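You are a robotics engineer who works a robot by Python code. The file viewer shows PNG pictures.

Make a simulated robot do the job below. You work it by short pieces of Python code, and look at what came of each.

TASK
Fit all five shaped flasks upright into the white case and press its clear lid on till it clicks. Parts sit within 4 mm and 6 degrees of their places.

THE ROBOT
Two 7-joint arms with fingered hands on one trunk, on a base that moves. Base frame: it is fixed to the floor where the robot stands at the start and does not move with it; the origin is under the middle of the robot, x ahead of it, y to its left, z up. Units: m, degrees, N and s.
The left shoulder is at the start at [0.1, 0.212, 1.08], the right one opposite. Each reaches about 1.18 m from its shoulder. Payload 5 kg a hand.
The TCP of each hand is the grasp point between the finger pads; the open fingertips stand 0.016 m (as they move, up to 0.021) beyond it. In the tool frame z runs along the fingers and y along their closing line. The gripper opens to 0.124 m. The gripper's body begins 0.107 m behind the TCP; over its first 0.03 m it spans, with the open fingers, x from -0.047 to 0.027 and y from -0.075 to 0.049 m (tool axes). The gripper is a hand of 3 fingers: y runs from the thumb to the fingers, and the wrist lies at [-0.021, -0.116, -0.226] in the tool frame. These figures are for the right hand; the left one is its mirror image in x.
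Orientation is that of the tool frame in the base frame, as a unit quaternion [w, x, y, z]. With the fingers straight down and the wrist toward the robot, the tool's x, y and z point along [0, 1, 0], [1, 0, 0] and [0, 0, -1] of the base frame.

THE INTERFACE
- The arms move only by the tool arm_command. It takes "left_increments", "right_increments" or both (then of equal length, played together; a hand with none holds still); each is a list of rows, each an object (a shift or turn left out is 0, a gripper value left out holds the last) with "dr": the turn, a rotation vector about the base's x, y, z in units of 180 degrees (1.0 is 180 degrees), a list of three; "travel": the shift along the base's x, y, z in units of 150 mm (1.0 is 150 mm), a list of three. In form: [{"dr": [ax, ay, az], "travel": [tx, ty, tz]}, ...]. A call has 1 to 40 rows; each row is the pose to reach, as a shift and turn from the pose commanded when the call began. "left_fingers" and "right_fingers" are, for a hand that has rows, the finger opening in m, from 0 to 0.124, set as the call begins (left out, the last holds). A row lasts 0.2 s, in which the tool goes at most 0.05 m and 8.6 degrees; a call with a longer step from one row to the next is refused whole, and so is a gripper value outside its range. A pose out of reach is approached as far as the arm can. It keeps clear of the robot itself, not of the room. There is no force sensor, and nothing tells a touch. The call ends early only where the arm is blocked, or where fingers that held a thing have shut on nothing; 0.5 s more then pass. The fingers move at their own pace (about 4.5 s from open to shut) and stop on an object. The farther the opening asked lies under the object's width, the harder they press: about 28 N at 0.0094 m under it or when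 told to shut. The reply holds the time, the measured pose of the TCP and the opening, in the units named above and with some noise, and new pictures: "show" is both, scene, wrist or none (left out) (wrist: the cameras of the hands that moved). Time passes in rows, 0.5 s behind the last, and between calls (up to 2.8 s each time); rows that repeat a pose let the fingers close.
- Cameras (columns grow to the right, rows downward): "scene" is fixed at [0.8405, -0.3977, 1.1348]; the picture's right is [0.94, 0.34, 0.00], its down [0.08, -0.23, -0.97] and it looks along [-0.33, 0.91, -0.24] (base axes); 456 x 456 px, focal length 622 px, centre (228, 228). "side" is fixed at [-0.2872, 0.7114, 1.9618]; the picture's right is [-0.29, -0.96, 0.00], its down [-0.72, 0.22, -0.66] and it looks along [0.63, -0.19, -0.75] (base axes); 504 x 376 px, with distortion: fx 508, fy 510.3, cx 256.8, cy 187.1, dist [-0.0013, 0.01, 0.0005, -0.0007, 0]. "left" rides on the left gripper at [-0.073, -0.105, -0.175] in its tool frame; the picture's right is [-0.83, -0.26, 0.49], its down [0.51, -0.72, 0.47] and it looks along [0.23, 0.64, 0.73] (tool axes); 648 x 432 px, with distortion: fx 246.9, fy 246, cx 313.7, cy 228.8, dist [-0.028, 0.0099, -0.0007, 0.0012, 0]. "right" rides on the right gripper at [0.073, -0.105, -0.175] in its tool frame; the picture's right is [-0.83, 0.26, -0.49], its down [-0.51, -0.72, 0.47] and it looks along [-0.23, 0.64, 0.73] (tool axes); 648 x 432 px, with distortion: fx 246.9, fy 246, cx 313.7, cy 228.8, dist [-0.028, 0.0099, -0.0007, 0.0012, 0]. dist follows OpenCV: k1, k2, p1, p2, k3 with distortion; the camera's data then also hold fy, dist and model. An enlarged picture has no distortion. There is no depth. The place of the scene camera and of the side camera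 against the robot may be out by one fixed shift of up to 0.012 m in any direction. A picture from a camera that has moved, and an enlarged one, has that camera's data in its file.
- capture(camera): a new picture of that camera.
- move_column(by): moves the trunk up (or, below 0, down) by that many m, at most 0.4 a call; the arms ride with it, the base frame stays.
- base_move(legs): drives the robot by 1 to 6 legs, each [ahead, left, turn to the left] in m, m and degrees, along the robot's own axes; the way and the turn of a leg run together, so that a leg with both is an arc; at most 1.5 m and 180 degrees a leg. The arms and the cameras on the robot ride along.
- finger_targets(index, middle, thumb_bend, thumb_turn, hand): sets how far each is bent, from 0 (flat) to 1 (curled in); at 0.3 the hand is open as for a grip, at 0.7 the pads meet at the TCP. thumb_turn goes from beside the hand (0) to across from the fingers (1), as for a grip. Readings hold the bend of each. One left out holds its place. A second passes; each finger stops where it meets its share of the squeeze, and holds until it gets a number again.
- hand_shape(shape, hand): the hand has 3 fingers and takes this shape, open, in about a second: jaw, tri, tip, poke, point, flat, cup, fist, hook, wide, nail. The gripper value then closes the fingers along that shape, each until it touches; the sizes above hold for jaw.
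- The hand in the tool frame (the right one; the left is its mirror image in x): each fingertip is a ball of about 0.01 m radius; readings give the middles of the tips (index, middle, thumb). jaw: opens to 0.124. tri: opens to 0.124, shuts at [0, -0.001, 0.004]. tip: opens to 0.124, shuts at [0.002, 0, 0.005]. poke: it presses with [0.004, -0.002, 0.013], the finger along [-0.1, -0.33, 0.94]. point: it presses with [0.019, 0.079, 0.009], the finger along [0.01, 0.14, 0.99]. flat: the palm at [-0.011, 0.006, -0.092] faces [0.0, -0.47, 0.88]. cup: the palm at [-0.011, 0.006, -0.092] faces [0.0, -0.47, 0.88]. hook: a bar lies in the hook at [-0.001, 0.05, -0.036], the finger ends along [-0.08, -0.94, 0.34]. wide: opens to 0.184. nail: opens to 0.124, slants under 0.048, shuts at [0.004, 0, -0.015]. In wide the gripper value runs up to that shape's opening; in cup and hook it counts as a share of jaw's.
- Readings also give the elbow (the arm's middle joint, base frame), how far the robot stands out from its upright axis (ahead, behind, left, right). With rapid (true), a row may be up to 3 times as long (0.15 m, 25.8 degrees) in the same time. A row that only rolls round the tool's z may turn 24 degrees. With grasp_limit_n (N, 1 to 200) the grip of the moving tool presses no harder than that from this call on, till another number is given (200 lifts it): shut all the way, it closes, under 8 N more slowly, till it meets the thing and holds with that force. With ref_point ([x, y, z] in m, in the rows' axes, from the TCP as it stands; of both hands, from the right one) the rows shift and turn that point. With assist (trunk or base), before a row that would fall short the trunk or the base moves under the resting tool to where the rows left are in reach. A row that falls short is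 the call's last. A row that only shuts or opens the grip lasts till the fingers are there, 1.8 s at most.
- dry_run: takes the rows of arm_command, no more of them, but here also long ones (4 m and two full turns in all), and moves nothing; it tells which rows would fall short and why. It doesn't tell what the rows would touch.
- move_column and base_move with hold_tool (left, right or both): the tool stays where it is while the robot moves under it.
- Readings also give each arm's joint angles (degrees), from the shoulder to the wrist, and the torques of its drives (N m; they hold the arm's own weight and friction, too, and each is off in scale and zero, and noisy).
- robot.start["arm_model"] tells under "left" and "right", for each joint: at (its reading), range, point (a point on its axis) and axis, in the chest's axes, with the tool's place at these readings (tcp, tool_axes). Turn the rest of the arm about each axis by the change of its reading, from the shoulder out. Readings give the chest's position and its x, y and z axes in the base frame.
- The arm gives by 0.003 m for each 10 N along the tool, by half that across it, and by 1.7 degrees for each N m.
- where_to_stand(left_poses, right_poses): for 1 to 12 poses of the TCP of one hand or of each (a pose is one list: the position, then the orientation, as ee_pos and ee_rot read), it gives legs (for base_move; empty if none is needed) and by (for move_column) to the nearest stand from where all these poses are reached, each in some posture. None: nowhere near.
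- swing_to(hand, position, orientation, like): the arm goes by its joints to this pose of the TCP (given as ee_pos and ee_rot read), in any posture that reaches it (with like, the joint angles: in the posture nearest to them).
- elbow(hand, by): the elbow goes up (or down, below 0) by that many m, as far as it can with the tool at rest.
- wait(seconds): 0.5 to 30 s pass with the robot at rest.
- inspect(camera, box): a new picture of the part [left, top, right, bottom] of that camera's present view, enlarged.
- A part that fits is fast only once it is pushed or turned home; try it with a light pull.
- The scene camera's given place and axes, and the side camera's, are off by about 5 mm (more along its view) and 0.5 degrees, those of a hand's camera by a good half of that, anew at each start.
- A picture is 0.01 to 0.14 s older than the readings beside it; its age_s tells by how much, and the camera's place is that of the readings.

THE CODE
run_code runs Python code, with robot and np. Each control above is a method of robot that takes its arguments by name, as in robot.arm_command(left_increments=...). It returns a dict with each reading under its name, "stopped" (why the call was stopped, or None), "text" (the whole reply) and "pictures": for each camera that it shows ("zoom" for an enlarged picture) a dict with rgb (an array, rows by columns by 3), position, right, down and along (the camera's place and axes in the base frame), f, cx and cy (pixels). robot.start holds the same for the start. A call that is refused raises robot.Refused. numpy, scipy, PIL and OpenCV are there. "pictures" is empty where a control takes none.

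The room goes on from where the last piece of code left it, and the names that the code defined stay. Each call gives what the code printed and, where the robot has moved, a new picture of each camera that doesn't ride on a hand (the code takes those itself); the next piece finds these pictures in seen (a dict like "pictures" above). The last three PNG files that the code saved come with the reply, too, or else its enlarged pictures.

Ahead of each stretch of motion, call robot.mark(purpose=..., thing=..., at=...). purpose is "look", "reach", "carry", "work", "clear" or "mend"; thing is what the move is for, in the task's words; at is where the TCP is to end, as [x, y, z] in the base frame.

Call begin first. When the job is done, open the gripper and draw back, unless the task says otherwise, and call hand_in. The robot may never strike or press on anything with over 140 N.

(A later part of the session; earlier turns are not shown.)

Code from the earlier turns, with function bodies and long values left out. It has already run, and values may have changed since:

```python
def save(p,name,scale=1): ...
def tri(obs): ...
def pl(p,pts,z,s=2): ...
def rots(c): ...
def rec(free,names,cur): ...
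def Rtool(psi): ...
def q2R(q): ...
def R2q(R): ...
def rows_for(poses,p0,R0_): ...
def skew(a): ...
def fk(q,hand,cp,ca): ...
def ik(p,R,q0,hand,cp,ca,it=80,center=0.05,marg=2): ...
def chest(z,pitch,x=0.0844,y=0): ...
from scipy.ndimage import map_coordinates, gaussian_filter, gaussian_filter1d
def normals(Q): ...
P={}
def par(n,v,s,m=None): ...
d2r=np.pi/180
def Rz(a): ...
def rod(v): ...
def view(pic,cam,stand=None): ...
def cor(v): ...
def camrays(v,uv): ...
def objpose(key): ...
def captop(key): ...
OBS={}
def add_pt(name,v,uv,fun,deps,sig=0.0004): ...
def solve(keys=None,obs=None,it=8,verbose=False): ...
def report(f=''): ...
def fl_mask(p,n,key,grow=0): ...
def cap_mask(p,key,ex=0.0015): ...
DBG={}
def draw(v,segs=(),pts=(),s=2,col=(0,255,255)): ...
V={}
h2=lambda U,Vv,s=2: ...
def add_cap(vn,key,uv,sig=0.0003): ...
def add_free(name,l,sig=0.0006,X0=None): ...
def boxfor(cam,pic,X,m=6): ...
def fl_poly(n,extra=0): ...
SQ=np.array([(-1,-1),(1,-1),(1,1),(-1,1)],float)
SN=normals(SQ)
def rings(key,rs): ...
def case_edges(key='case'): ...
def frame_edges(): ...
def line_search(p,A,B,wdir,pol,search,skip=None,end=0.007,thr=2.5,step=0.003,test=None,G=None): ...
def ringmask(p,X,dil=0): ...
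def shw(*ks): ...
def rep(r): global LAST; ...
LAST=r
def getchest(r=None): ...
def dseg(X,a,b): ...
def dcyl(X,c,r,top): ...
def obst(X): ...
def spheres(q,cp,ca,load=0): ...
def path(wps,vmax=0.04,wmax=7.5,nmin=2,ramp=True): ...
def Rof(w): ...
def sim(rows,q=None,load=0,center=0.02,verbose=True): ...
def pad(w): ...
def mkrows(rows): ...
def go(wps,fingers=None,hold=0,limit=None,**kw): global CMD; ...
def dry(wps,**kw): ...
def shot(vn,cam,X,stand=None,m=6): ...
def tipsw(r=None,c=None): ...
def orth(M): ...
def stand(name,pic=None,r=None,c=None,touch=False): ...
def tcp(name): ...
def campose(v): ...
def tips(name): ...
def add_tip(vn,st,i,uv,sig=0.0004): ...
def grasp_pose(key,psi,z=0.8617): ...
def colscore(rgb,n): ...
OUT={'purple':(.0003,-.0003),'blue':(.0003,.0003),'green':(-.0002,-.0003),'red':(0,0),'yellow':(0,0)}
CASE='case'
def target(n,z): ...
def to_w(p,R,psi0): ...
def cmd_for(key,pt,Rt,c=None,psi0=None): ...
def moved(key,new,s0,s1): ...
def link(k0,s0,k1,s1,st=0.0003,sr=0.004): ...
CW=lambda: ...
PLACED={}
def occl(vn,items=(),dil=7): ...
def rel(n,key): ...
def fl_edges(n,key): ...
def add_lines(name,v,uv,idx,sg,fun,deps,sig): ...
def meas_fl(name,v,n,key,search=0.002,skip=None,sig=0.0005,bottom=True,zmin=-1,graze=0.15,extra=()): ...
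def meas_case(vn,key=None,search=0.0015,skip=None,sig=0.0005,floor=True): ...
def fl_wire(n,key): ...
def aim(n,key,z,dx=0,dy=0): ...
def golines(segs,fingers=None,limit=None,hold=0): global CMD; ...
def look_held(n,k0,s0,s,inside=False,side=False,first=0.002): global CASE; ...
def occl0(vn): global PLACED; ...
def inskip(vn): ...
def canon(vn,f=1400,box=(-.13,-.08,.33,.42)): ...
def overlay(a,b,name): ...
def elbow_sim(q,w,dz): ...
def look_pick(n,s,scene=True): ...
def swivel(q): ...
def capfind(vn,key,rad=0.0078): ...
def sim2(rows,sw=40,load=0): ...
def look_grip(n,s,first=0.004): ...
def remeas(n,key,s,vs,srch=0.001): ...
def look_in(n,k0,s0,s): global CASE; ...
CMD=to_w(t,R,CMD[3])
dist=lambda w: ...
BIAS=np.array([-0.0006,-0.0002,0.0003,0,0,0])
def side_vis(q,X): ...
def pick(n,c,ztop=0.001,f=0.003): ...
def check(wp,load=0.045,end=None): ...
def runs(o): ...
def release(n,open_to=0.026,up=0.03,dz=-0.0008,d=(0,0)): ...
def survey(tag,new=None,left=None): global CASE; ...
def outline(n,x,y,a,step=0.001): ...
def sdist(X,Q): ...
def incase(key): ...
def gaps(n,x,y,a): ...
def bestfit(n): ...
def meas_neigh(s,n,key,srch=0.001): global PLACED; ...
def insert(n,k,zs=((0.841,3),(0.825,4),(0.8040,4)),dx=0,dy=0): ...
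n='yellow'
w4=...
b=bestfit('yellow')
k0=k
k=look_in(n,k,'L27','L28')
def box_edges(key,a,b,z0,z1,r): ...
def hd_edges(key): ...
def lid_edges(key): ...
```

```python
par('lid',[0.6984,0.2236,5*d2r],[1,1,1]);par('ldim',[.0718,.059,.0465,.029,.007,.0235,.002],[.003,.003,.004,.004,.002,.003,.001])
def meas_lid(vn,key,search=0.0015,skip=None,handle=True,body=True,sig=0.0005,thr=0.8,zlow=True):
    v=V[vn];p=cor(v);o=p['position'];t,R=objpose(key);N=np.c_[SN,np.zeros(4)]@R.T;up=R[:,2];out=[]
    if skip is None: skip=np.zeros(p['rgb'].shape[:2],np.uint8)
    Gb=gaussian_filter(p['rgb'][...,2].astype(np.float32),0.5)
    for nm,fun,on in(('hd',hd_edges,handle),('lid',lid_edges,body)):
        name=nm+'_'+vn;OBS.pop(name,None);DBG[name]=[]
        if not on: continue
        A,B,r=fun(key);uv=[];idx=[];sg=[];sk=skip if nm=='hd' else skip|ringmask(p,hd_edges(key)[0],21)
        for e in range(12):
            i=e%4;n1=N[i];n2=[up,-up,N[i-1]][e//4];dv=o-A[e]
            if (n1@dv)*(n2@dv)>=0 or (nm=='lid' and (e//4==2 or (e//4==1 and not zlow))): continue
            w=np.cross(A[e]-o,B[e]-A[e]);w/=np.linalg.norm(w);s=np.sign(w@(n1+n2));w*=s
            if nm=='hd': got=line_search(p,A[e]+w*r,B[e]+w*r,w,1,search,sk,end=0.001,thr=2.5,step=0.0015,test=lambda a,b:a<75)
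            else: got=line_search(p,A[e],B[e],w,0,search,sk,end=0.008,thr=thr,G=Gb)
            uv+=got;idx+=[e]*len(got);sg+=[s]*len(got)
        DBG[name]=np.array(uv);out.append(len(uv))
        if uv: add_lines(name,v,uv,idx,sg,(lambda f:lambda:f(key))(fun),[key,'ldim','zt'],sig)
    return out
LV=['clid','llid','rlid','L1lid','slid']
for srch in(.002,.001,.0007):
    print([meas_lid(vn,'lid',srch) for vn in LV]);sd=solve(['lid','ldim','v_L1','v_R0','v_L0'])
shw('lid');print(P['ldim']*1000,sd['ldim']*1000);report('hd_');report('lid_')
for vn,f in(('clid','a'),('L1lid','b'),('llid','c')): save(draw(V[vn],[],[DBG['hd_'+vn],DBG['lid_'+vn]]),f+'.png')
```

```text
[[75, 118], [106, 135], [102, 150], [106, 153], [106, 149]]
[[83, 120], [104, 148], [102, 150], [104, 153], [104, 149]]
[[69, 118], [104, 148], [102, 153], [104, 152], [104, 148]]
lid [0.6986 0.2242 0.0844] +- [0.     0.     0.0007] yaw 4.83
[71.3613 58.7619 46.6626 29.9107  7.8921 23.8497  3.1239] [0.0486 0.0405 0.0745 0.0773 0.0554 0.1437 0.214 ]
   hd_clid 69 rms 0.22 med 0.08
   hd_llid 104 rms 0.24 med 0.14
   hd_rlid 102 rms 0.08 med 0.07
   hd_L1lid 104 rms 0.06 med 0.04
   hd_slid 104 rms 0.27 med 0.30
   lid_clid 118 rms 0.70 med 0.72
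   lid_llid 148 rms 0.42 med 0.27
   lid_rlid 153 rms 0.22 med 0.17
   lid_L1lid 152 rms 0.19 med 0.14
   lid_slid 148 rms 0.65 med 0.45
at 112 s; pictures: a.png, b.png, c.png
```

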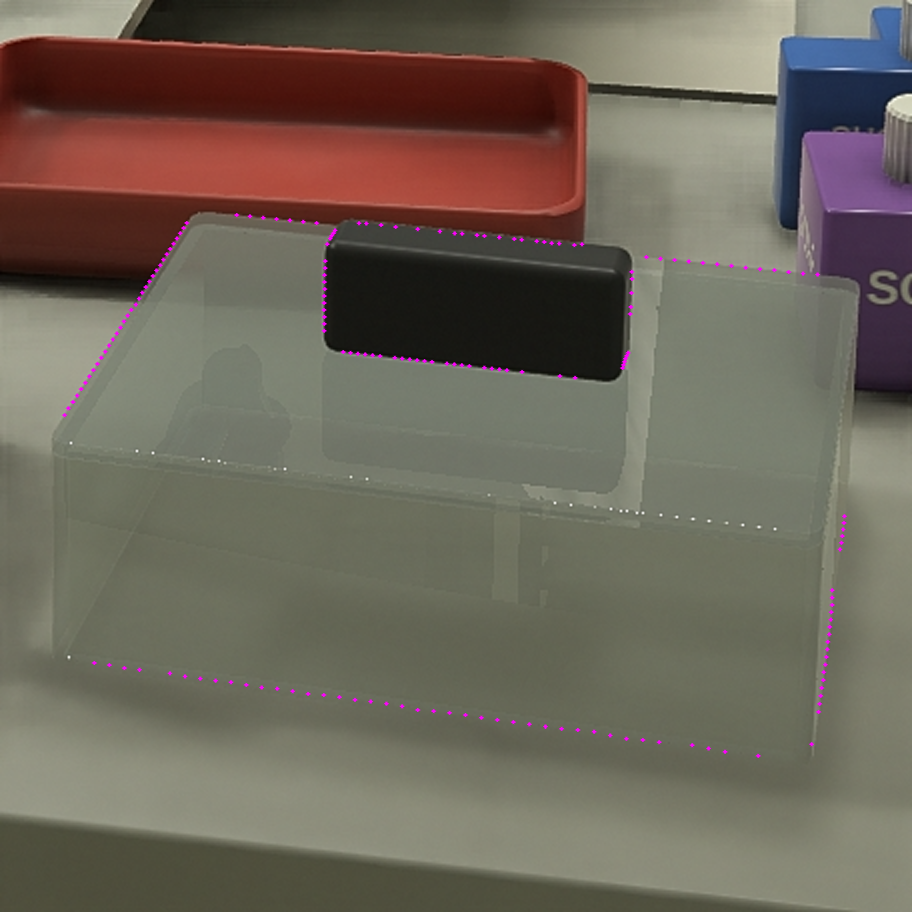

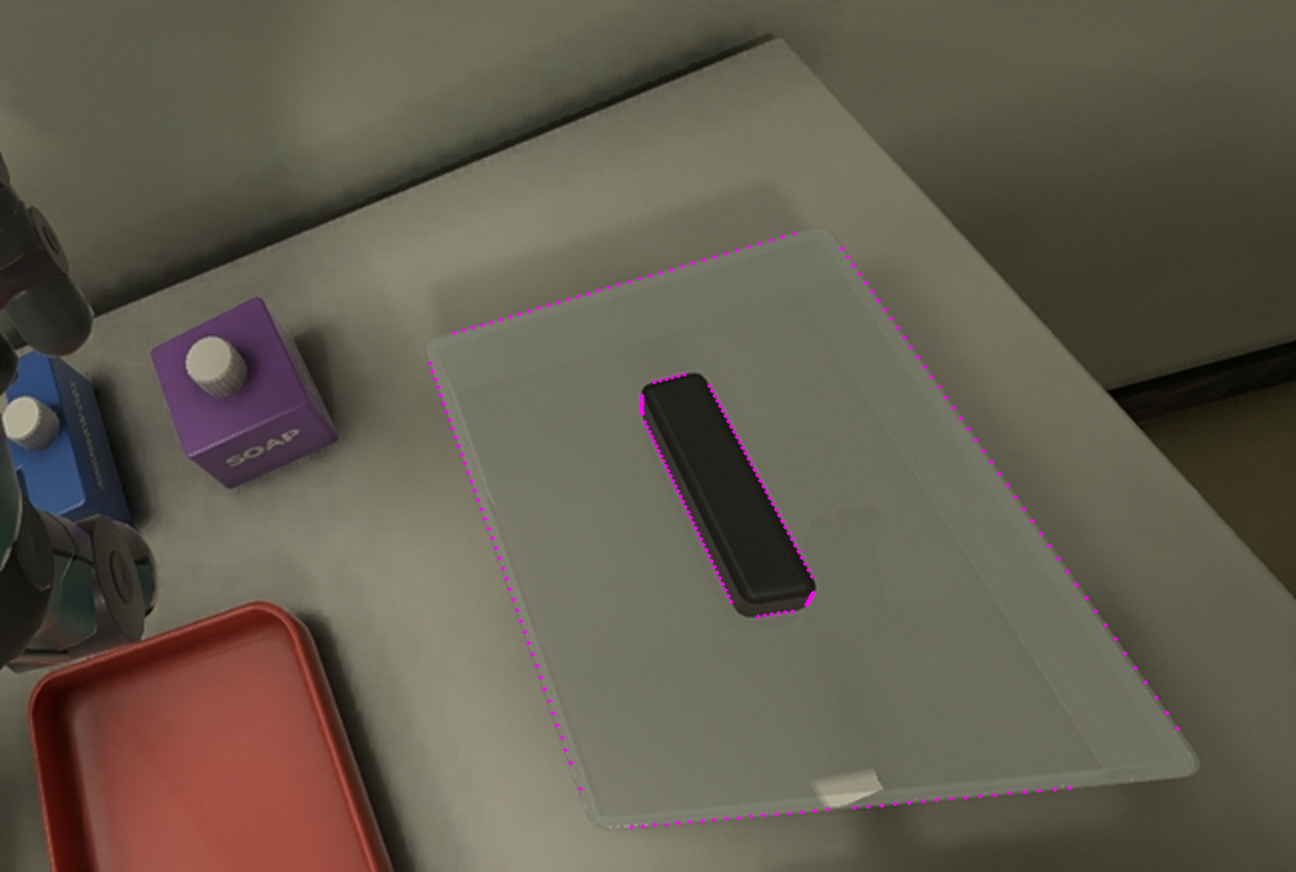

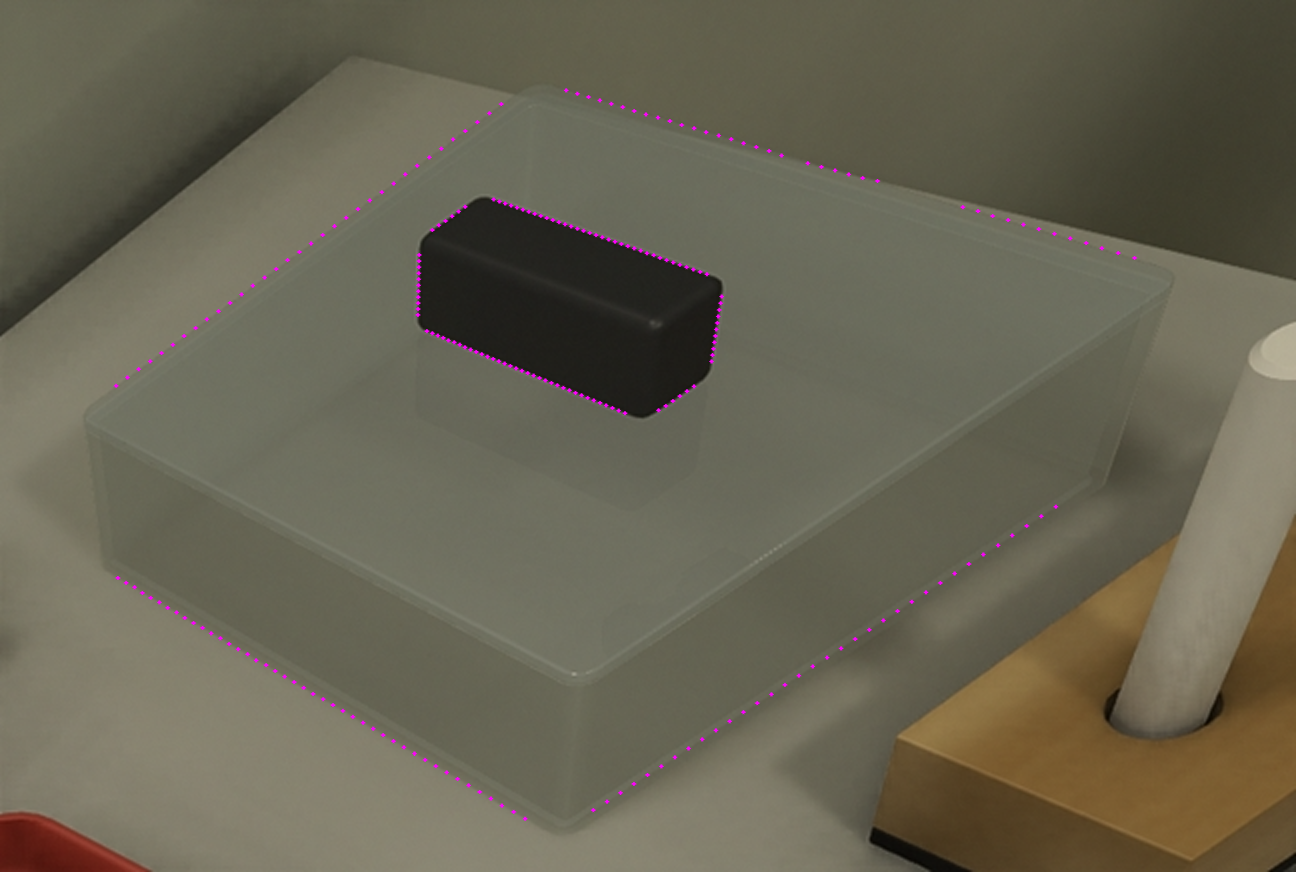

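```python
par('ldim',np.r_[P['ldim'],0.0],[.003,.003,.004,.004,.002,.003,.001,.002])
def lid_edges(key): d=P['ldim'];return box_edges(key,d[0],d[1],d[7],d[2],0.)
for srch in(.001,.0007):
    print([meas_lid(vn,'lid',srch) for vn in LV]);sd=solve()
shw('lid');print(P['ldim']*1000,sd['ldim']*1000);report('hd_');report('lid_')
lp,lR=objpose('lid');psl=np.degrees(P['lid'][2])-90
gl=np.r_[lp-Rtool(psl)@[.002,0,0],psl,0,0];gl[2]=0.8645;gl-=BIAS;print(gl)
wa=[CMD+[-.003,-.004,.05,-2,0,0],[0.465,0.62,1.04,0,0,0],[0.55,0.39,1.04,-40,0,0]]
q=sim(path([CMD]+wa))
wb=[gl+[-.03,.03,.12,12,0,0],gl+[0,0,.04,0,0,0],gl]
for dz in(-.2,-.3,-.35):
    q2=elbow_sim(q,np.array(wa[-1]),dz);print(dz,q2.round(0))
    q2=sim(path([wa[-1]]+wb),q2);q2=sim(path([gl]+w4),q2,load=.09)
for dz in(-.2,-.3,-.35):
    q2=elbow_sim(LAST['left_joint angles'],CMD,dz);print('now',dz,q2.round(0))
    q2=sim(path([CMD]+wa+wb),q2);q2=sim(path([gl]+w4),q2,load=.09)
```

```text
[[83, 123], [104, 148], [102, 150], [104, 152], [104, 149]]
[[78, 122], [100, 151], [92, 152], [100, 154], [100, 150]]
lid [0.6986 0.2241 0.0844] +- [0.0002 0.0002 0.0008] yaw 4.84
[71.6407 59.0704 46.4522 30.0561  7.9673 24.3502  3.6542  1.174 ] [0.0631 0.0569 0.1183 0.0874 0.0574 0.1542 0.2257 0.1262]
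   hd_clid 78 rms 0.25 med 0.04
   hd_llid 100 rms 0.25 med 0.13
   hd_rlid 92 rms 0.06 med 0.04
   hd_L1lid 100 rms 0.07 med 0.05
   hd_slid 100 rms 0.27 med 0.29
   lid_clid 122 rms 0.41 med 0.41
   lid_llid 151 rms 0.40 med 0.28
   lid_rlid 152 rms 0.16 med 0.06
   lid_L1lid 154 rms 0.23 med 0.14
   lid_slid 150 rms 0.57 med 0.45
[  0.6972   0.2241   0.8642 -85.165    0.       0.    ]
16 rows; margin 17 err 0.0000 {'card': (0.051, 'hand3', 0), 'mister': (0.066, 'hand0', 9), 'rods': (0.181, 'hand1', 15), 'wall': (0.24, 'hand3', 15)} q [-23. 130.  -6. 117.   6.   8.  94.] elbow [0.21 0.58 1.61]
-0.2 [-39.  99.  32. 117. -86.  35. 169.]
11 rows; margin 2 err 0.0803 {'card': (0.08, 'w6a', 10), 'mister': (0.177, 'hand2', 0), 'rods': (0.107, 'hand1', 7), 'wall': (0.077, 'w6b', 10)} q [-64. 145.  28.  79.   4.  35.  70.] elbow [0.41 0.47 1.45]
27 rows; margin 2 err 0.0679 {'card': (0.012, 'load', 26), 'mister': (-0.003, 'load', 15), 'rods': (0.035, 'load', 2), 'wall': (0.052, 'load', 0)} q [ 27. 102. -70.  89.  -6.   8. 107.] elbow [0.01 0.69 1.44]
-0.3 [-64.  96.  59. 117. -89.  40. 169.]
11 rows; margin 2 err 0.0803 {'card': (0.08, 'w6a', 10), 'mister': (0.177, 'hand2', 0), 'rods': (0.107, 'hand1', 7), 'wall': (0.077, 'w6b', 10)} q [-64. 145.  28.  79.   4.  35.  70.] elbow [0.41 0.47 1.45]
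27 rows; margin 2 err 0.0679 {'card': (0.012, 'load', 26), 'mister': (-0.003, 'load', 15), 'rods': (0.035, 'load', 2), 'wall': (0.052, 'load', 0)} q [ 27. 102. -70.  89.  -6.   8. 107.] elbow [0.01 0.69 1.44]
-0.35 [-64.  96.  59. 117. -89.  40. 169.]
11 rows; margin 2 err 0.0803 {'card': (0.08, 'w6a', 10), 'mister': (0.177, 'hand2', 0), 'rods': (0.107, 'hand1', 7), 'wall': (0.077, 'w6b', 10)} q [-64. 145.  28.  79.   4.  35.  70.] elbow [0.41 0.47 1.45]
27 rows; margin 2 err 0.0679 {'card': (0.012, 'load', 26), 'mister': (-0.003, 'load', 15), 'rods': (0.035, 'load', 2), 'wall': (0.052, 'load', 0)} q [ 27. 102. -70.  89.  -6.   8. 107.] elbow [0.01 0.69 1.44]
now -0.2 [ 131.  109. -141.   94.   57.  -36.   31.]
24 rows; margin 16 err 0.0000 {'card': (0.05, 'f55', 23), 'mister': (0.066, 'hand0', 9), 'rods': (0.105, 'hand3', 23), 'wall': (0.087, 'w6b', 21)} q [ 76.  47. -88.  78. 113. -54. -69.] elbow [0.34 0.54 1.23]
27 rows; margin 29 err 0.0000 {'card': (0.012, 'load', 26), 'mister': (-0.003, 'load', 15), 'rods': (0.035, 'load', 2), 'wall': (0.086, 'load', 0)} q [  77.  102. -108.   89.  117.  -15.  -26.] elbow [-0.05  0.69  1.38]
now -0.3 [ 152.  121. -145.   94.   53.  -49.   18.]
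24 rows; margin 5 err 0.0000 {'card': (0.05, 'f55', 23), 'mister': (0.066, 'hand0', 9), 'rods': (0.105, 'hand3', 23), 'wall': (0.088, 'w6b', 21)} q [ 77.  47. -89.  78. 114. -53. -70.] elbow [0.34 0.54 1.24]
27 rows; margin 29 err 0.0000 {'card': (0.012, 'load', 26), 'mister': (-0.003, 'load', 15), 'rods': (0.035, 'load', 2), 'wall': (0.086, 'load', 0)} q [  78.  102. -108.   89.  117.  -15.  -26.] elbow [-0.05  0.69  1.38]
now -0.35 [ 159.  127. -144.   94.   50.  -55.   12.]
24 rows; margin 4 err 0.0000 {'card': (0.051, 'f55', 23), 'mister': (0.066, 'hand0', 9), 'rods': (0.105, 'hand3', 23), 'wall': (0.088, 'w6b', 21)} q [ 78.  47. -90.  78. 115. -53. -70.] elbow [0.34 0.54 1.24]
27 rows; margin 29 err 0.0000 {'card': (0.012, 'load', 26), 'mister': (-0.003, 'load', 15), 'rods': (0.035, 'load', 2), 'wall': (0.086, 'load', 0)} q [  78.  102. -109.   89.  116.  -15.  -26.] elbow [-0.05  0.69  1.38]
at 112 s; pictures: none, as the robot has not moved
```

```python
for wq in([0.425,0.80,0.95,25,0,0],[0.43,0.77,0.99,20,0,0]):
  q=sim(path([CMD,wq]))
  for dz in(-.12,-.18,-.24,-.3):
    q2=elbow_sim(q,np.array(wq),dz);print(dz,q2.round(0))
    q2=sim(path([wq]+wa[1:]+wb),q2)
```

```text
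4 rows; margin 34 err 0.0000 {'card': (0.051, 'hand3', 0), 'mister': (0.133, 'hand9', 0), 'rods': (0.509, 'hand9', 0), 'wall': (0.29, 'hand3', 0)} q [  2. 113. -48.  97.  17.  -5. 108.] elbow [0.06 0.66 1.52]
-0.12 [ 72. 104. -94.  97.  68. -25.  37.]
23 rows; margin 25 err 0.0000 {'card': (0.048, 'f55', 22), 'mister': (0.065, 'hand0', 7), 'rods': (0.105, 'hand3', 22), 'wall': (0.086, 'w6b', 20)} q [ 68.  46. -74.  78. 105. -60. -67.] elbow [0.32 0.53 1.19]
-0.18 [ 104.  106. -117.   97.   67.  -34.   30.]
23 rows; margin 25 err 0.0000 {'card': (0.05, 'f55', 22), 'mister': (0.065, 'hand0', 7), 'rods': (0.105, 'hand3', 22), 'wall': (0.087, 'w6b', 20)} q [ 75.  47. -86.  78. 112. -55. -69.] elbow [0.34 0.54 1.22]
-0.24 [ 126.  111. -129.   97.   64.  -42.   24.]
23 rows; margin 22 err 0.0000 {'card': (0.05, 'f55', 22), 'mister': (0.065, 'hand0', 7), 'rods': (0.105, 'hand3', 22), 'wall': (0.088, 'w6b', 21)} q [ 77.  47. -88.  78. 114. -54. -70.] elbow [0.34 0.54 1.23]
-0.3 [ 140.  116. -135.   97.   61.  -49.   18.]
23 rows; margin 17 err 0.0000 {'card': (0.05, 'f55', 22), 'mister': (0.065, 'hand0', 7), 'rods': (0.105, 'hand3', 22), 'wall': (0.088, 'w6b', 20)} q [ 77.  47. -89.  78. 114. -53. -70.] elbow [0.34 0.54 1.23]
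6 rows; margin 30 err 0.0000 {'card': (0.049, 'hand3', 0), 'mister': (0.13, 'hand9', 0), 'rods': (0.507, 'hand9', 0), 'wall': (0.29, 'hand3', 0)} q [  5. 117. -49. 102.  17.  -3. 107.] elbow [0.06 0.65 1.56]
-0.12 [ 58. 107. -80. 102.  74. -24.  32.]
22 rows; margin 25 err 0.0000 {'card': (0.048, 'f55', 21), 'mister': (0.065, 'hand0', 6), 'rods': (0.105, 'hand3', 21), 'wall': (0.086, 'w6b', 19)} q [ 63.  45. -65.  78. 100. -64. -66.] elbow [0.31 0.53 1.16]
-0.18 [  89.  107. -101.  102.   72.  -33.   26.]
22 rows; margin 25 err 0.0000 {'card': (0.049, 'f55', 21), 'mister': (0.065, 'hand0', 6), 'rods': (0.105, 'hand3', 21), 'wall': (0.087, 'w6b', 19)} q [ 73.  47. -82.  78. 110. -56. -68.] elbow [0.33 0.54 1.21]
-0.24 [ 113.  110. -117.  102.   69.  -41.   21.]
22 rows; margin 25 err 0.0000 {'card': (0.05, 'f55', 21), 'mister': (0.065, 'hand0', 6), 'rods': (0.105, 'hand3', 21), 'wall': (0.087, 'w6b', 19)} q [ 76.  47. -88.  78. 113. -54. -69.] elbow [0.34 0.54 1.23]
-0.3 [ 131.  114. -127.  102.   66.  -49.   17.]
22 rows; margin 23 err 0.0000 {'card': (0.05, 'f55', 21), 'mister': (0.065, 'hand0', 6), 'rods': (0.105, 'hand3', 21), 'wall': (0.088, 'w6b', 19)} q [ 77.  47. -89.  78. 114. -53. -70.] elbow [0.34 0.54 1.24]
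at 112 s; pictures: none, as the robot has not moved
```

```python
robot.mark(purpose='reach',thing='clear lid',at=gl[:3].round(3).tolist())
r=go([[0.425,0.80,0.95,25,0,0]],fingers=0.04)
r=robot.elbow(hand='left',by=-0.2);rep(r)
wl=wa[1:]+wb[:2]
ok=check(wl,0,end=gl)
for sw in(30,45,60,90): sim2([wb[0],wb[1],gl],sw)
```

```text
stopped: None | t 113.6 pos [0.4248, 0.8, 0.9505] rot [-0.001, 0.537, 0.844, 0.003] gap 0.0371
  q [2.5, 112.8, -48.4, 97.8, 16.1, -5.9, 109.3] elbow [0.0585, 0.6633, 1.5245] chest [-0.0048, 0.0012, 1.3716] 
  tips [[-0.0091, 0.0295, 0.005], [0.0156, 0.0289, 0.0048], [0.0002, -0.0308, 0.0034]] [0.58, 0.57, 0.58, 1.0] 
  tq [18.37, 52.54, 15.39, -4.85, 0.03, -0.14, 0.12]
  rows 4 cmd [ 0.425  0.8    0.95  25.     0.     0.   ] err mm [-0.2  0.   0.5] deg [ 0.35 -0.09  0.07]
stopped: None | t 118.5 pos [0.4229, 0.8005, 0.9507] rot [-0.001, 0.537, 0.844, 0.003] gap 0.0372
  q [98.6, 105.7, -113.4, 97.6, 66.0, -31.9, 32.0] elbow [-0.0828, 0.6785, 1.3575] chest [-0.0065, -0.0002, 1.3727] 
  tips [[-0.0091, 0.0295, 0.005], [0.0156, 0.0289, 0.0048], [0.0002, -0.0308, 0.0034]] [0.58, 0.57, 0.58, 1.0] 
  tq [8.48, 1.15, 25.44, -0.47, -0.36, 1.64, 0.13]
22 rows; margin 25 err 0.0000 {'card': (0.067, 'f55', 21), 'mister': (0.065, 'hand0', 7), 'rods': (0.106, 'hand1', 19), 'wall': (0.087, 'w6b', 21)} q [ 77.  49. -85.  81. 112. -57. -66.] elbow [0.33 0.55 1.24]
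swivel 45 {'card': (0.079, 'hand3', 0), 'mister': (0.062, 'f0', 16), 'rods': (0.041, 'hand3', 20), 'wall': (0.166, 'w6b', 21)}
every row is in reach
swivel 30 {'card': (0.063, 'f55', 1), 'mister': (0.082, 'f0', 1), 'rods': (0.105, 'hand3', 2), 'wall': (0.085, 'w6b', 1)}
swivel 45 {'card': (0.06, 'f55', 2), 'mister': (0.064, 'f0', 2), 'rods': (0.105, 'hand3', 2), 'wall': (0.085, 'w6b', 1)}
swivel 60 {'card': (0.052, 'f55', 2), 'mister': (0.073, 'f0', 2), 'rods': (0.105, 'hand3', 2), 'wall': (0.085, 'w6b', 1)}
swivel 90 {'card': (0.05, 'f55', 2), 'mister': (0.144, 'f33', 2), 'rods': (0.105, 'hand3', 2), 'wall': (0.087, 'w6b', 1)}
at 118 s; pictures: scene, side
```

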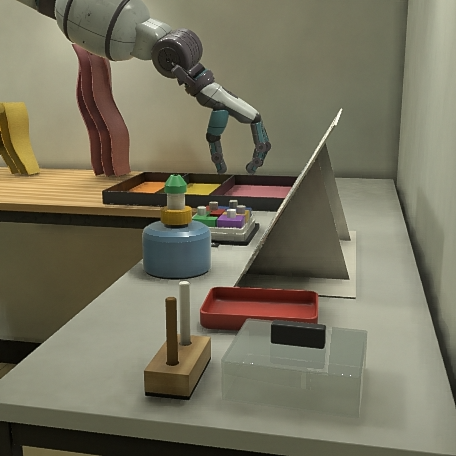

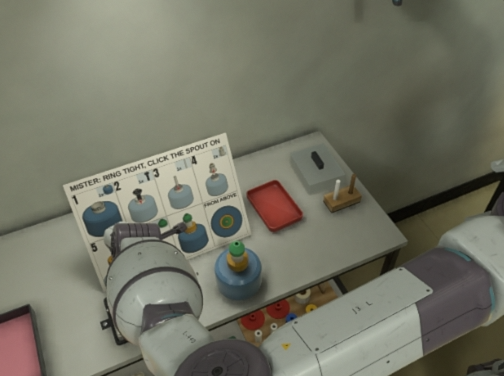

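```python
r=go(wl,hold=2);print([l for l in LAST['text'].split('\n') if 'reach' in l])
stand('L29')
shot('L29p','left',lid_edges('lid')[0],'L29')
for srch in(.002,.001):
    print(meas_lid('L29p','lid',srch,skip=occl0('L29p')));sd=solve(['v_L29'])
report('L29')
t,R=tcp('L29');print('lid top centre in tool',R.T@(objpose('lid')[0]+[0,0,P['ldim'][2]]-t),'yaw',np.degrees(np.arctan2(R[1,0],R[0,0])-P['lid'][2]))
survey('F','yellow')
save(draw(V['L29p'],[lid_edges('lid')[:2]],[DBG['hd_L29p'],DBG['lid_L29p']]),'a.png')
```

```text
stopped: None | t 123.3 pos [0.6953, 0.2242, 0.905] rot [0.002, 0.999, 0.044, 0.001] gap 0.0372
  q [84.8, 48.7, -96.9, 81.3, 119.3, -51.3, -68.8] elbow [0.3431, 0.5475, 1.2776] chest [-0.0063, 0.0003, 1.3713] 
  tips [[-0.0091, 0.0295, 0.005], [0.0156, 0.0289, 0.0048], [0.0002, -0.0308, 0.0034]] [0.58, 0.57, 0.58, 1.0] 
  tq [54.18, 7.31, 24.05, 0.59, 1.28, 0.62, 0.11]
  rows 24 cmd [  0.6972   0.2241   0.9042 -85.165    0.       0.    ] err mm [-1.9  0.1  0.8] deg [-0.22 -0.12  0.21]
[]
stand L29 cam-cmd [-0.8 -0.9  0.6] [-0.31 -0.01  0.43]
[37, 102]
[37, 102]
   hd_L29p 37 rms 0.29 med 0.16
   lid_L29p 102 rms 0.14 med 0.13
lid top centre in tool [ 0.0021 -0.0005  0.0576] yaw 0.36354274192331293
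   e_purple_FS 26 rms 0.19 med 0.11
   e_blue_FS 49 rms 0.09 med 0.01
   e_green_FS 57 rms 0.19 med 0.12
   e_red_FS 54 rms 0.17 med 0.12
   e_yellow_FS 46 rms 0.27 med 0.17
   cap_purple_F_in_FC 2 rms 0.02 med 0.02
   cap_blue_F_in_FC 2 rms 0.18 med 0.18
   cap_green_F_in_FC 2 rms 0.17 med 0.16
   cap_red_F_in_FC 2 rms 0.03 med 0.03
   cap_yellow_F_in_FC 2 rms 0.29 med 0.23
   case_FS 85 rms 0.10 med 0.08
   frame_FS 109 rms 0.06 med 0.05
   case_FC 110 rms 0.09 med 0.05
   frame_FC 64 rms 0.05 med 0.06
case [0.3882 0.8122 0.1415] 8.110016418869915
purple_F_in offset from aim (case axes) mm [ 0.07  0.68 -0.15] deg [0.   0.   1.03]
blue_F_in offset from aim (case axes) mm [-1.26  0.1  -0.15] deg [ 0.    0.   -0.39]
green_F_in offset from aim (case axes) mm [-0.45 -0.71 -0.15] deg [0.   0.   0.19]
red_F_in offset from aim (case axes) mm [-0.09  0.78 -0.15] deg [ 0.    0.   -1.07]
yellow_F_in offset from aim (case axes) mm [-0.4  -0.18 -0.15] deg [ 0.    0.   -0.48]
at 123 s; pictures: scene, side, d.png, e.png, a.png
```

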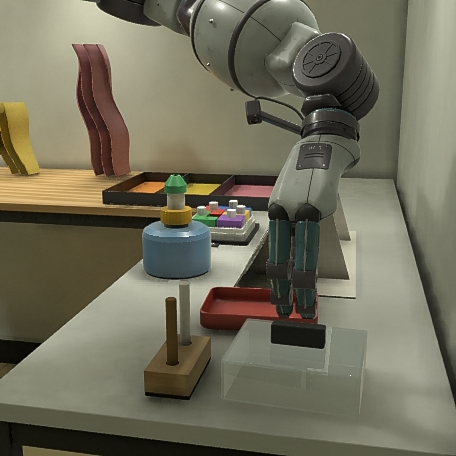

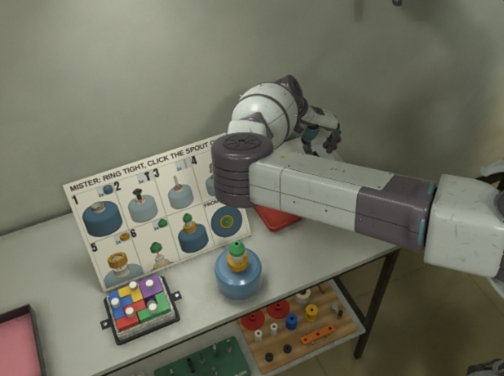

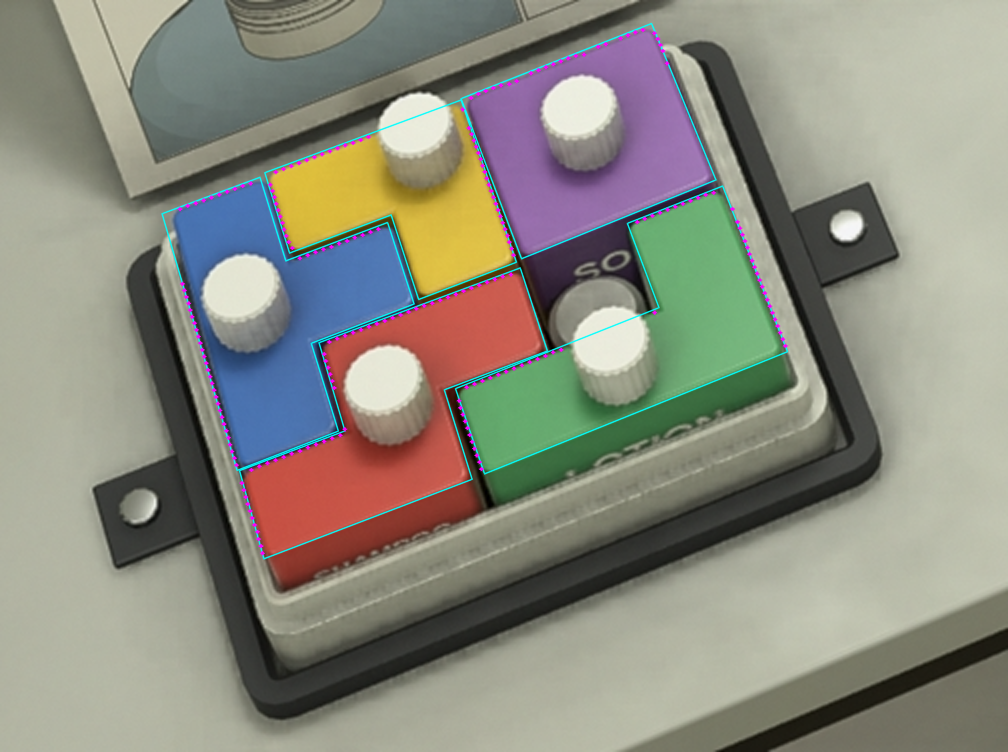

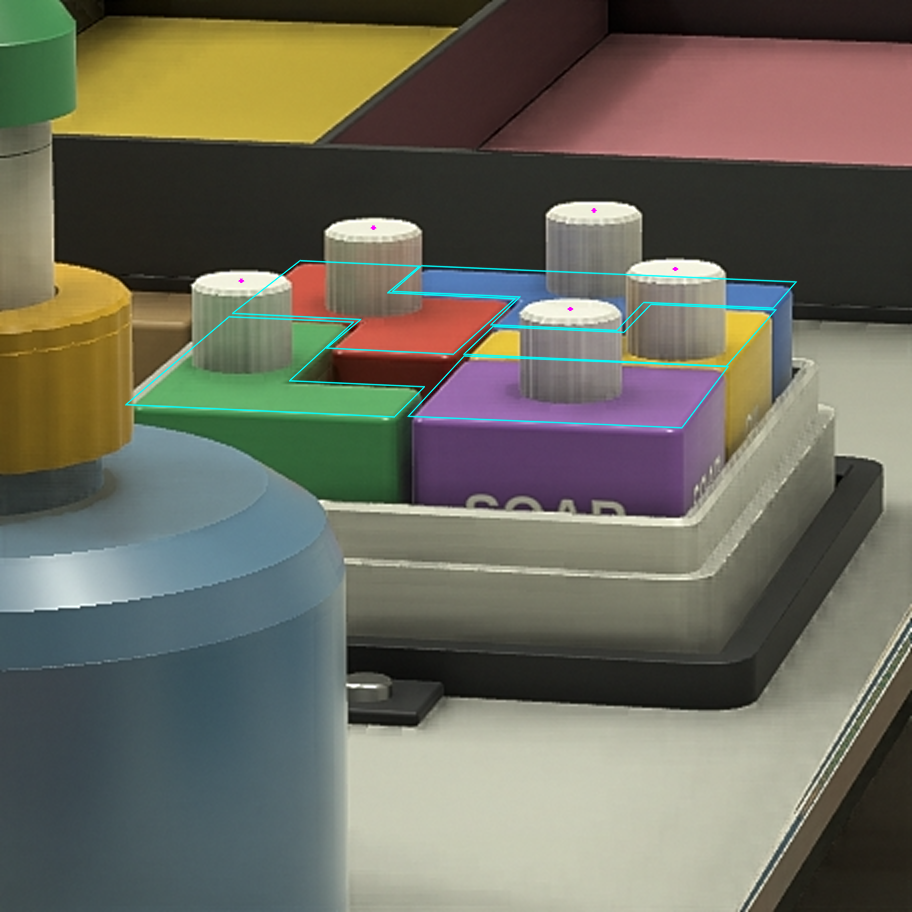

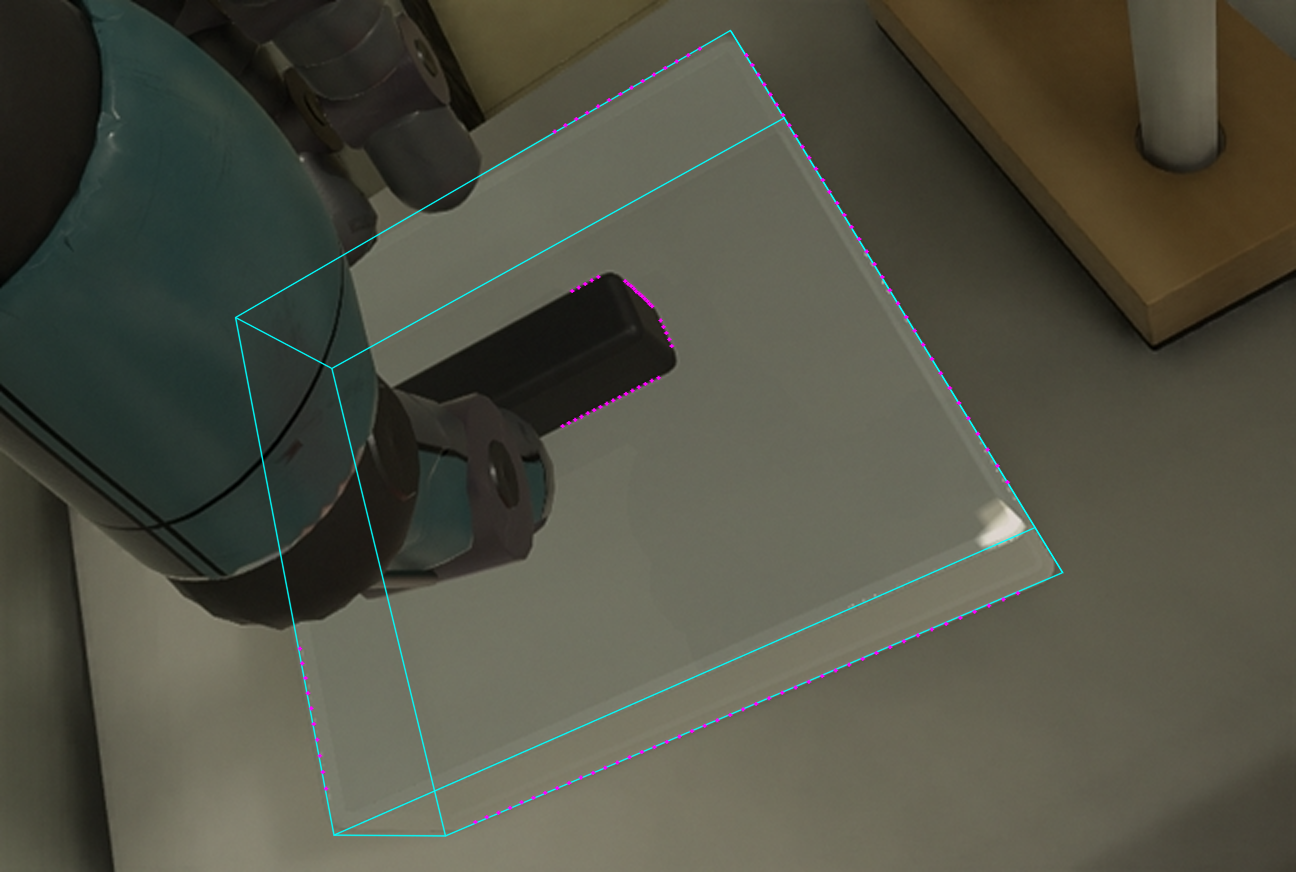

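```python
g=CMD+[0,0,-.040,-.3,.2,0]
r=golines([(g+[0,0,.008,0,0,0],2),(g,2)])
r=golines([(g,1)],fingers=0.003,limit=200)
def look_lid(s,k0,s0,cams=('scene',),first=0.003,case=False):
    stand(s,touch=True);key='lid_'+s
    if s0 is None: par(key,np.r_[objpose('lid')[0],0,0,P['lid'][2]],[.005,.005,.002,.05,.05,.15])
    else: moved(k0,key,s0,s)
    X=np.r_[lid_edges(key)[0],hd_edges(key)[0]]
    if case: X=np.r_[X,CW()]
    shot(s+'c','left',X,s);vs=[s+'c']
    for c_ in cams: vn=s+('C' if c_=='scene' else 'S');shot(vn,c_,X,m=3);vs.append(vn)
    return key,vs
k,vs=look_lid('L30',None,None)
for srch in(.003,.0015,.0008):
    print([meas_lid(vn,k,srch,skip=occl0(vn) if vn[-1]=='c' else None) for vn in vs]);sd=solve([k,'v_L30'])
report('L30');print(P[k][:3],np.degrees(P[k][3:]),sd[k]*[1000,1000,1000,57,57,57])
for vn,f in zip(vs,'ab'): save(draw(V[vn],[lid_edges(k)[:2]],[DBG['hd_'+vn],DBG['lid_'+vn]]),f+'.png')
```

```text
stopped: None | t 124.6 pos [0.6959, 0.2249, 0.8659] rot [0.001, 0.999, 0.041, 0.001] gap 0.0372
  q [82.5, 47.2, -97.3, 78.5, 120.2, -49.8, -72.2] elbow [0.3502, 0.5391, 1.2588] chest [-0.0054, 0.0001, 1.3715] 
  tips [[-0.0091, 0.0295, 0.005], [0.0156, 0.0289, 0.0048], [0.0002, -0.0308, 0.0034]] [0.58, 0.57, 0.58, 1.0] 
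  tq [53.41, 7.37, 23.35, 0.41, 1.35, 0.29, 0.13]
  rows 4 cmd [  0.6972   0.2241   0.8642 -85.465    0.2      0.    ] err mm [-1.3  0.8  1.7] deg [-0.31 -0.12  0.17]
stopped: None | t 126.4 pos [0.6967, 0.2233, 0.8646] rot [0.001, 0.999, 0.041, 0.001] gap 0.0116
  q [82.4, 47.2, -97.3, 78.5, 120.1, -49.7, -72.3] elbow [0.3502, 0.5391, 1.2588] chest [-0.0056, 0.0, 1.3714] 
  tips [[-0.0086, 0.0161, 0.0039], [0.0153, 0.0157, 0.0054], [0.0001, -0.0144, 0.0032]] [0.67, 0.66, 0.67, 1.0] 
  tq [53.79, 7.81, 23.26, 1.14, 1.32, 0.54, 0.2]
  rows 1 cmd [  0.6972   0.2241   0.8642 -85.465    0.2      0.    ] err mm [-0.5 -0.8  0.4] deg [-0.31 -0.12  0.17]
stand L30 cam-cmd [-1.8 -0.6  0.2] [-0.46 -0.09  0.28]
[[5, 100], [51, 130]]
[[9, 99], [50, 129]]
[[9, 99], [48, 129]]
   hd_L30c 9 rms 0.52 med 0.59
   lid_L30c 99 rms 0.18 med 0.09
   hd_L30C 48 rms 0.26 med 0.20
   lid_L30C 129 rms 0.27 med 0.23
[0.6988 0.221  0.8011] [0.3614 0.262  4.8484] [0.1069 0.3579 0.1704 0.094  0.0825 0.0904]
at 126 s; pictures: scene, side, a.png, b.png
```

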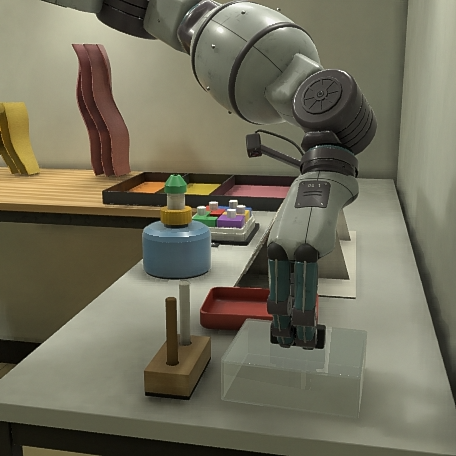

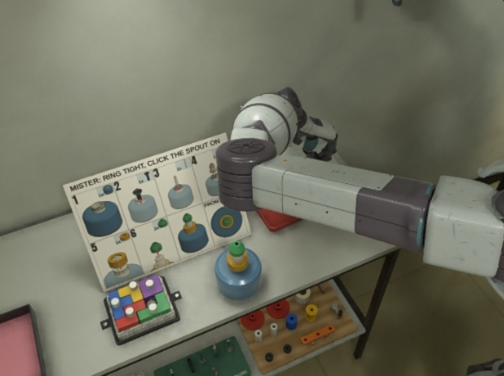

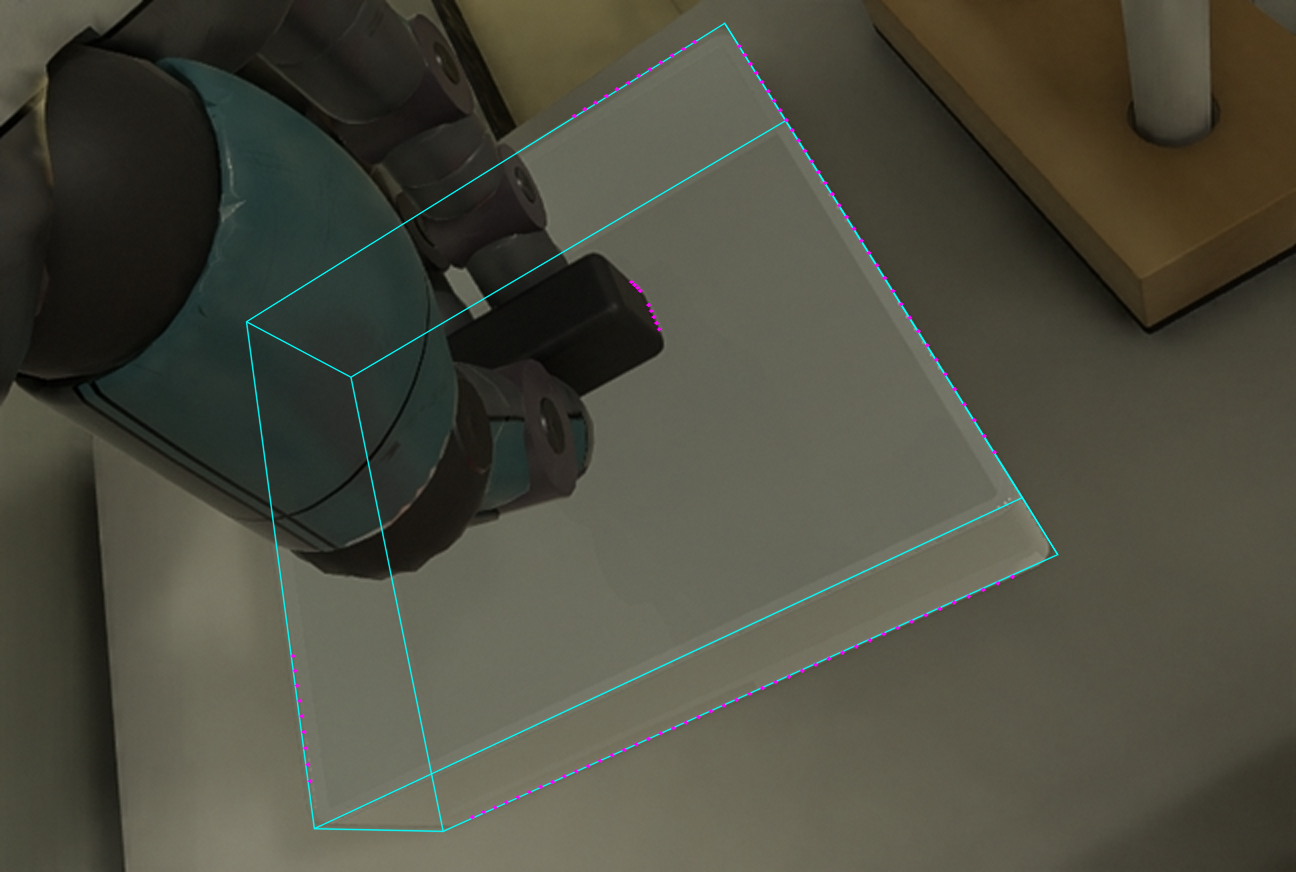

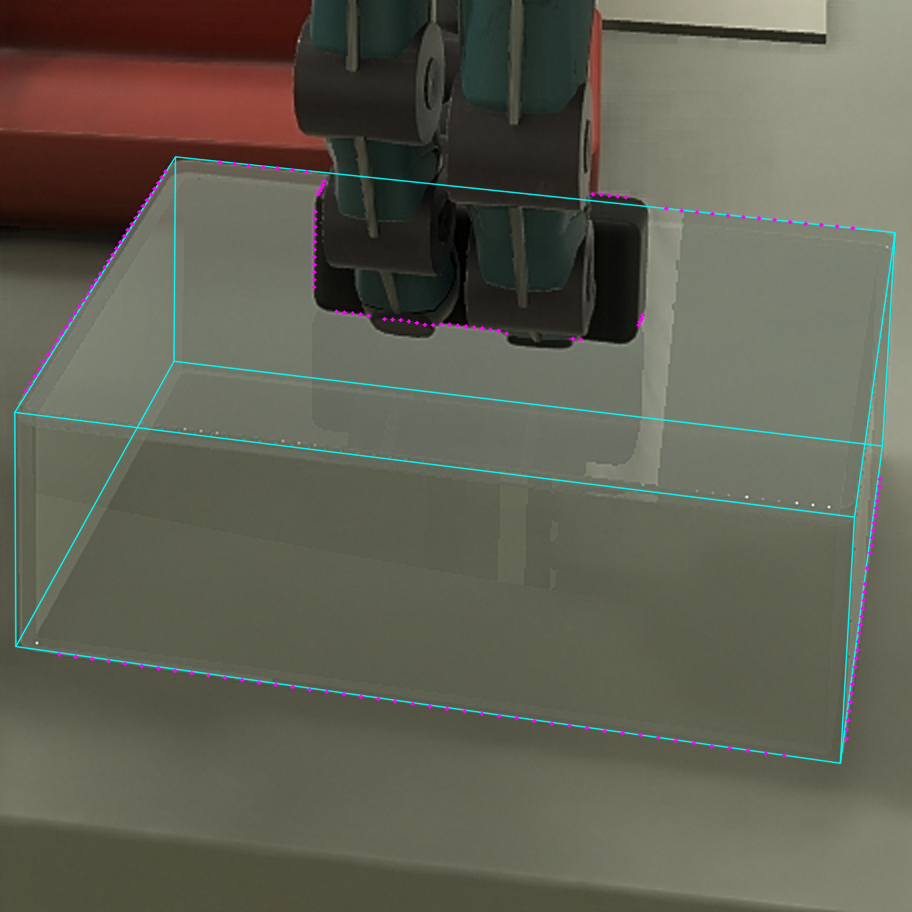

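```python
def lid_target(z,dx=0,dy=0):
    t,R=objpose(CASE);p=t+R@[dx,dy,0];p[2]=z;return p,R@Rz(np.pi/2)
h=cmd_for(k,*lid_target(0.857),psi0=8);print(h)
wp=[CMD+[0,0,.04,0,0,0],[0.675,0.24,1.01,-78,0,0],[0.53,0.42,1.08,-50,0,0],[0.435,0.66,1.08,-18,0,0],[h[0]+.002,h[1]-.015,1.0,h[3]-2,h[4],h[5]],h+[0,0,.035,0,0,0],h]
rows=path([CMD]+wp)
A,B,_=lid_edges(k);E=np.concatenate([A+(B-A)*s for s in np.linspace(0,1,8)]);E=np.r_[E,(E+E.mean(0))/2];E=(E-CMD[:3])@Rof(CMD)
ww={}
for w in rows:
    for kk,d in obst(E@Rof(w).T+w[:3]).items(): ww[kk]=min(ww.get(kk,9),round(float(d.min()),3))
print(ww)
if check(wp,0,end=h-[0,0,.06,0,0,0]) and min(ww.values())>0.03:
    robot.mark(purpose='carry',thing='clear lid',at=[round(h[0],3),round(h[1],3),0.886])
    r=go(wp,hold=2);print([l for l in LAST['text'].split('\n') if 'reach' in l])
    k,vs=look_lid('L31',k,'L30',('scene','side'),case=True)
    for vn,f in zip(vs,'abc'): save(draw(V[vn],[lid_edges(k)[:2]]),f+'.png')
```

```text
[ 0.3856  0.8097  0.9201  7.7971  0.2708 -0.1462]
{'card': 0.045, 'mister': 0.048, 'rods': 0.047, 'wall': 0.1}
26 rows; margin 29 err 0.0000 {'card': (0.057, 'f55', 0), 'mister': (0.101, 'hand0', 14), 'rods': (0.105, 'hand3', 0), 'wall': (0.087, 'w6b', 1)} q [  82.  106. -106.   92.  107.  -20.  -18.] elbow [-0.08  0.68  1.39]
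swivel 45 {'card': (0.051, 'f55', 0), 'mister': (0.072, 'f0', 1), 'rods': (0.105, 'hand3', 0), 'wall': (0.085, 'w6b', 1)}
every row is in reach
stopped: None | t 132.1 pos [0.3844, 0.8096, 0.9197] rot [-0.001, 0.656, 0.755, 0.004] gap 0.011
  q [98.5, 107.8, -116.7, 92.6, 98.5, -25.1, -14.4] elbow [-0.0972, 0.6771, 1.3527] chest [-0.0039, -0.0001, 1.3704] 
  tips [[-0.0082, 0.0157, 0.0053], [0.0161, 0.0156, 0.0054], [-0.0008, -0.0141, 0.0035]] [0.66, 0.66, 0.68, 1.0] 
  tq [5.4, 2.14, 25.31, -0.5, 0.31, 1.87, 0.11]
  rows 28 cmd [ 0.3856  0.8097  0.9201  7.7971  0.2708 -0.1462] err mm [-1.2 -0.1 -0.4] deg [ 0.15 -0.07  0.23]
[]
stand L31 cam-cmd [-0.4 -1.4  2.6] [ 0.05 -0.2   0.25]
at 132 s; pictures: scene, side, a.png, b.png, c.png
```

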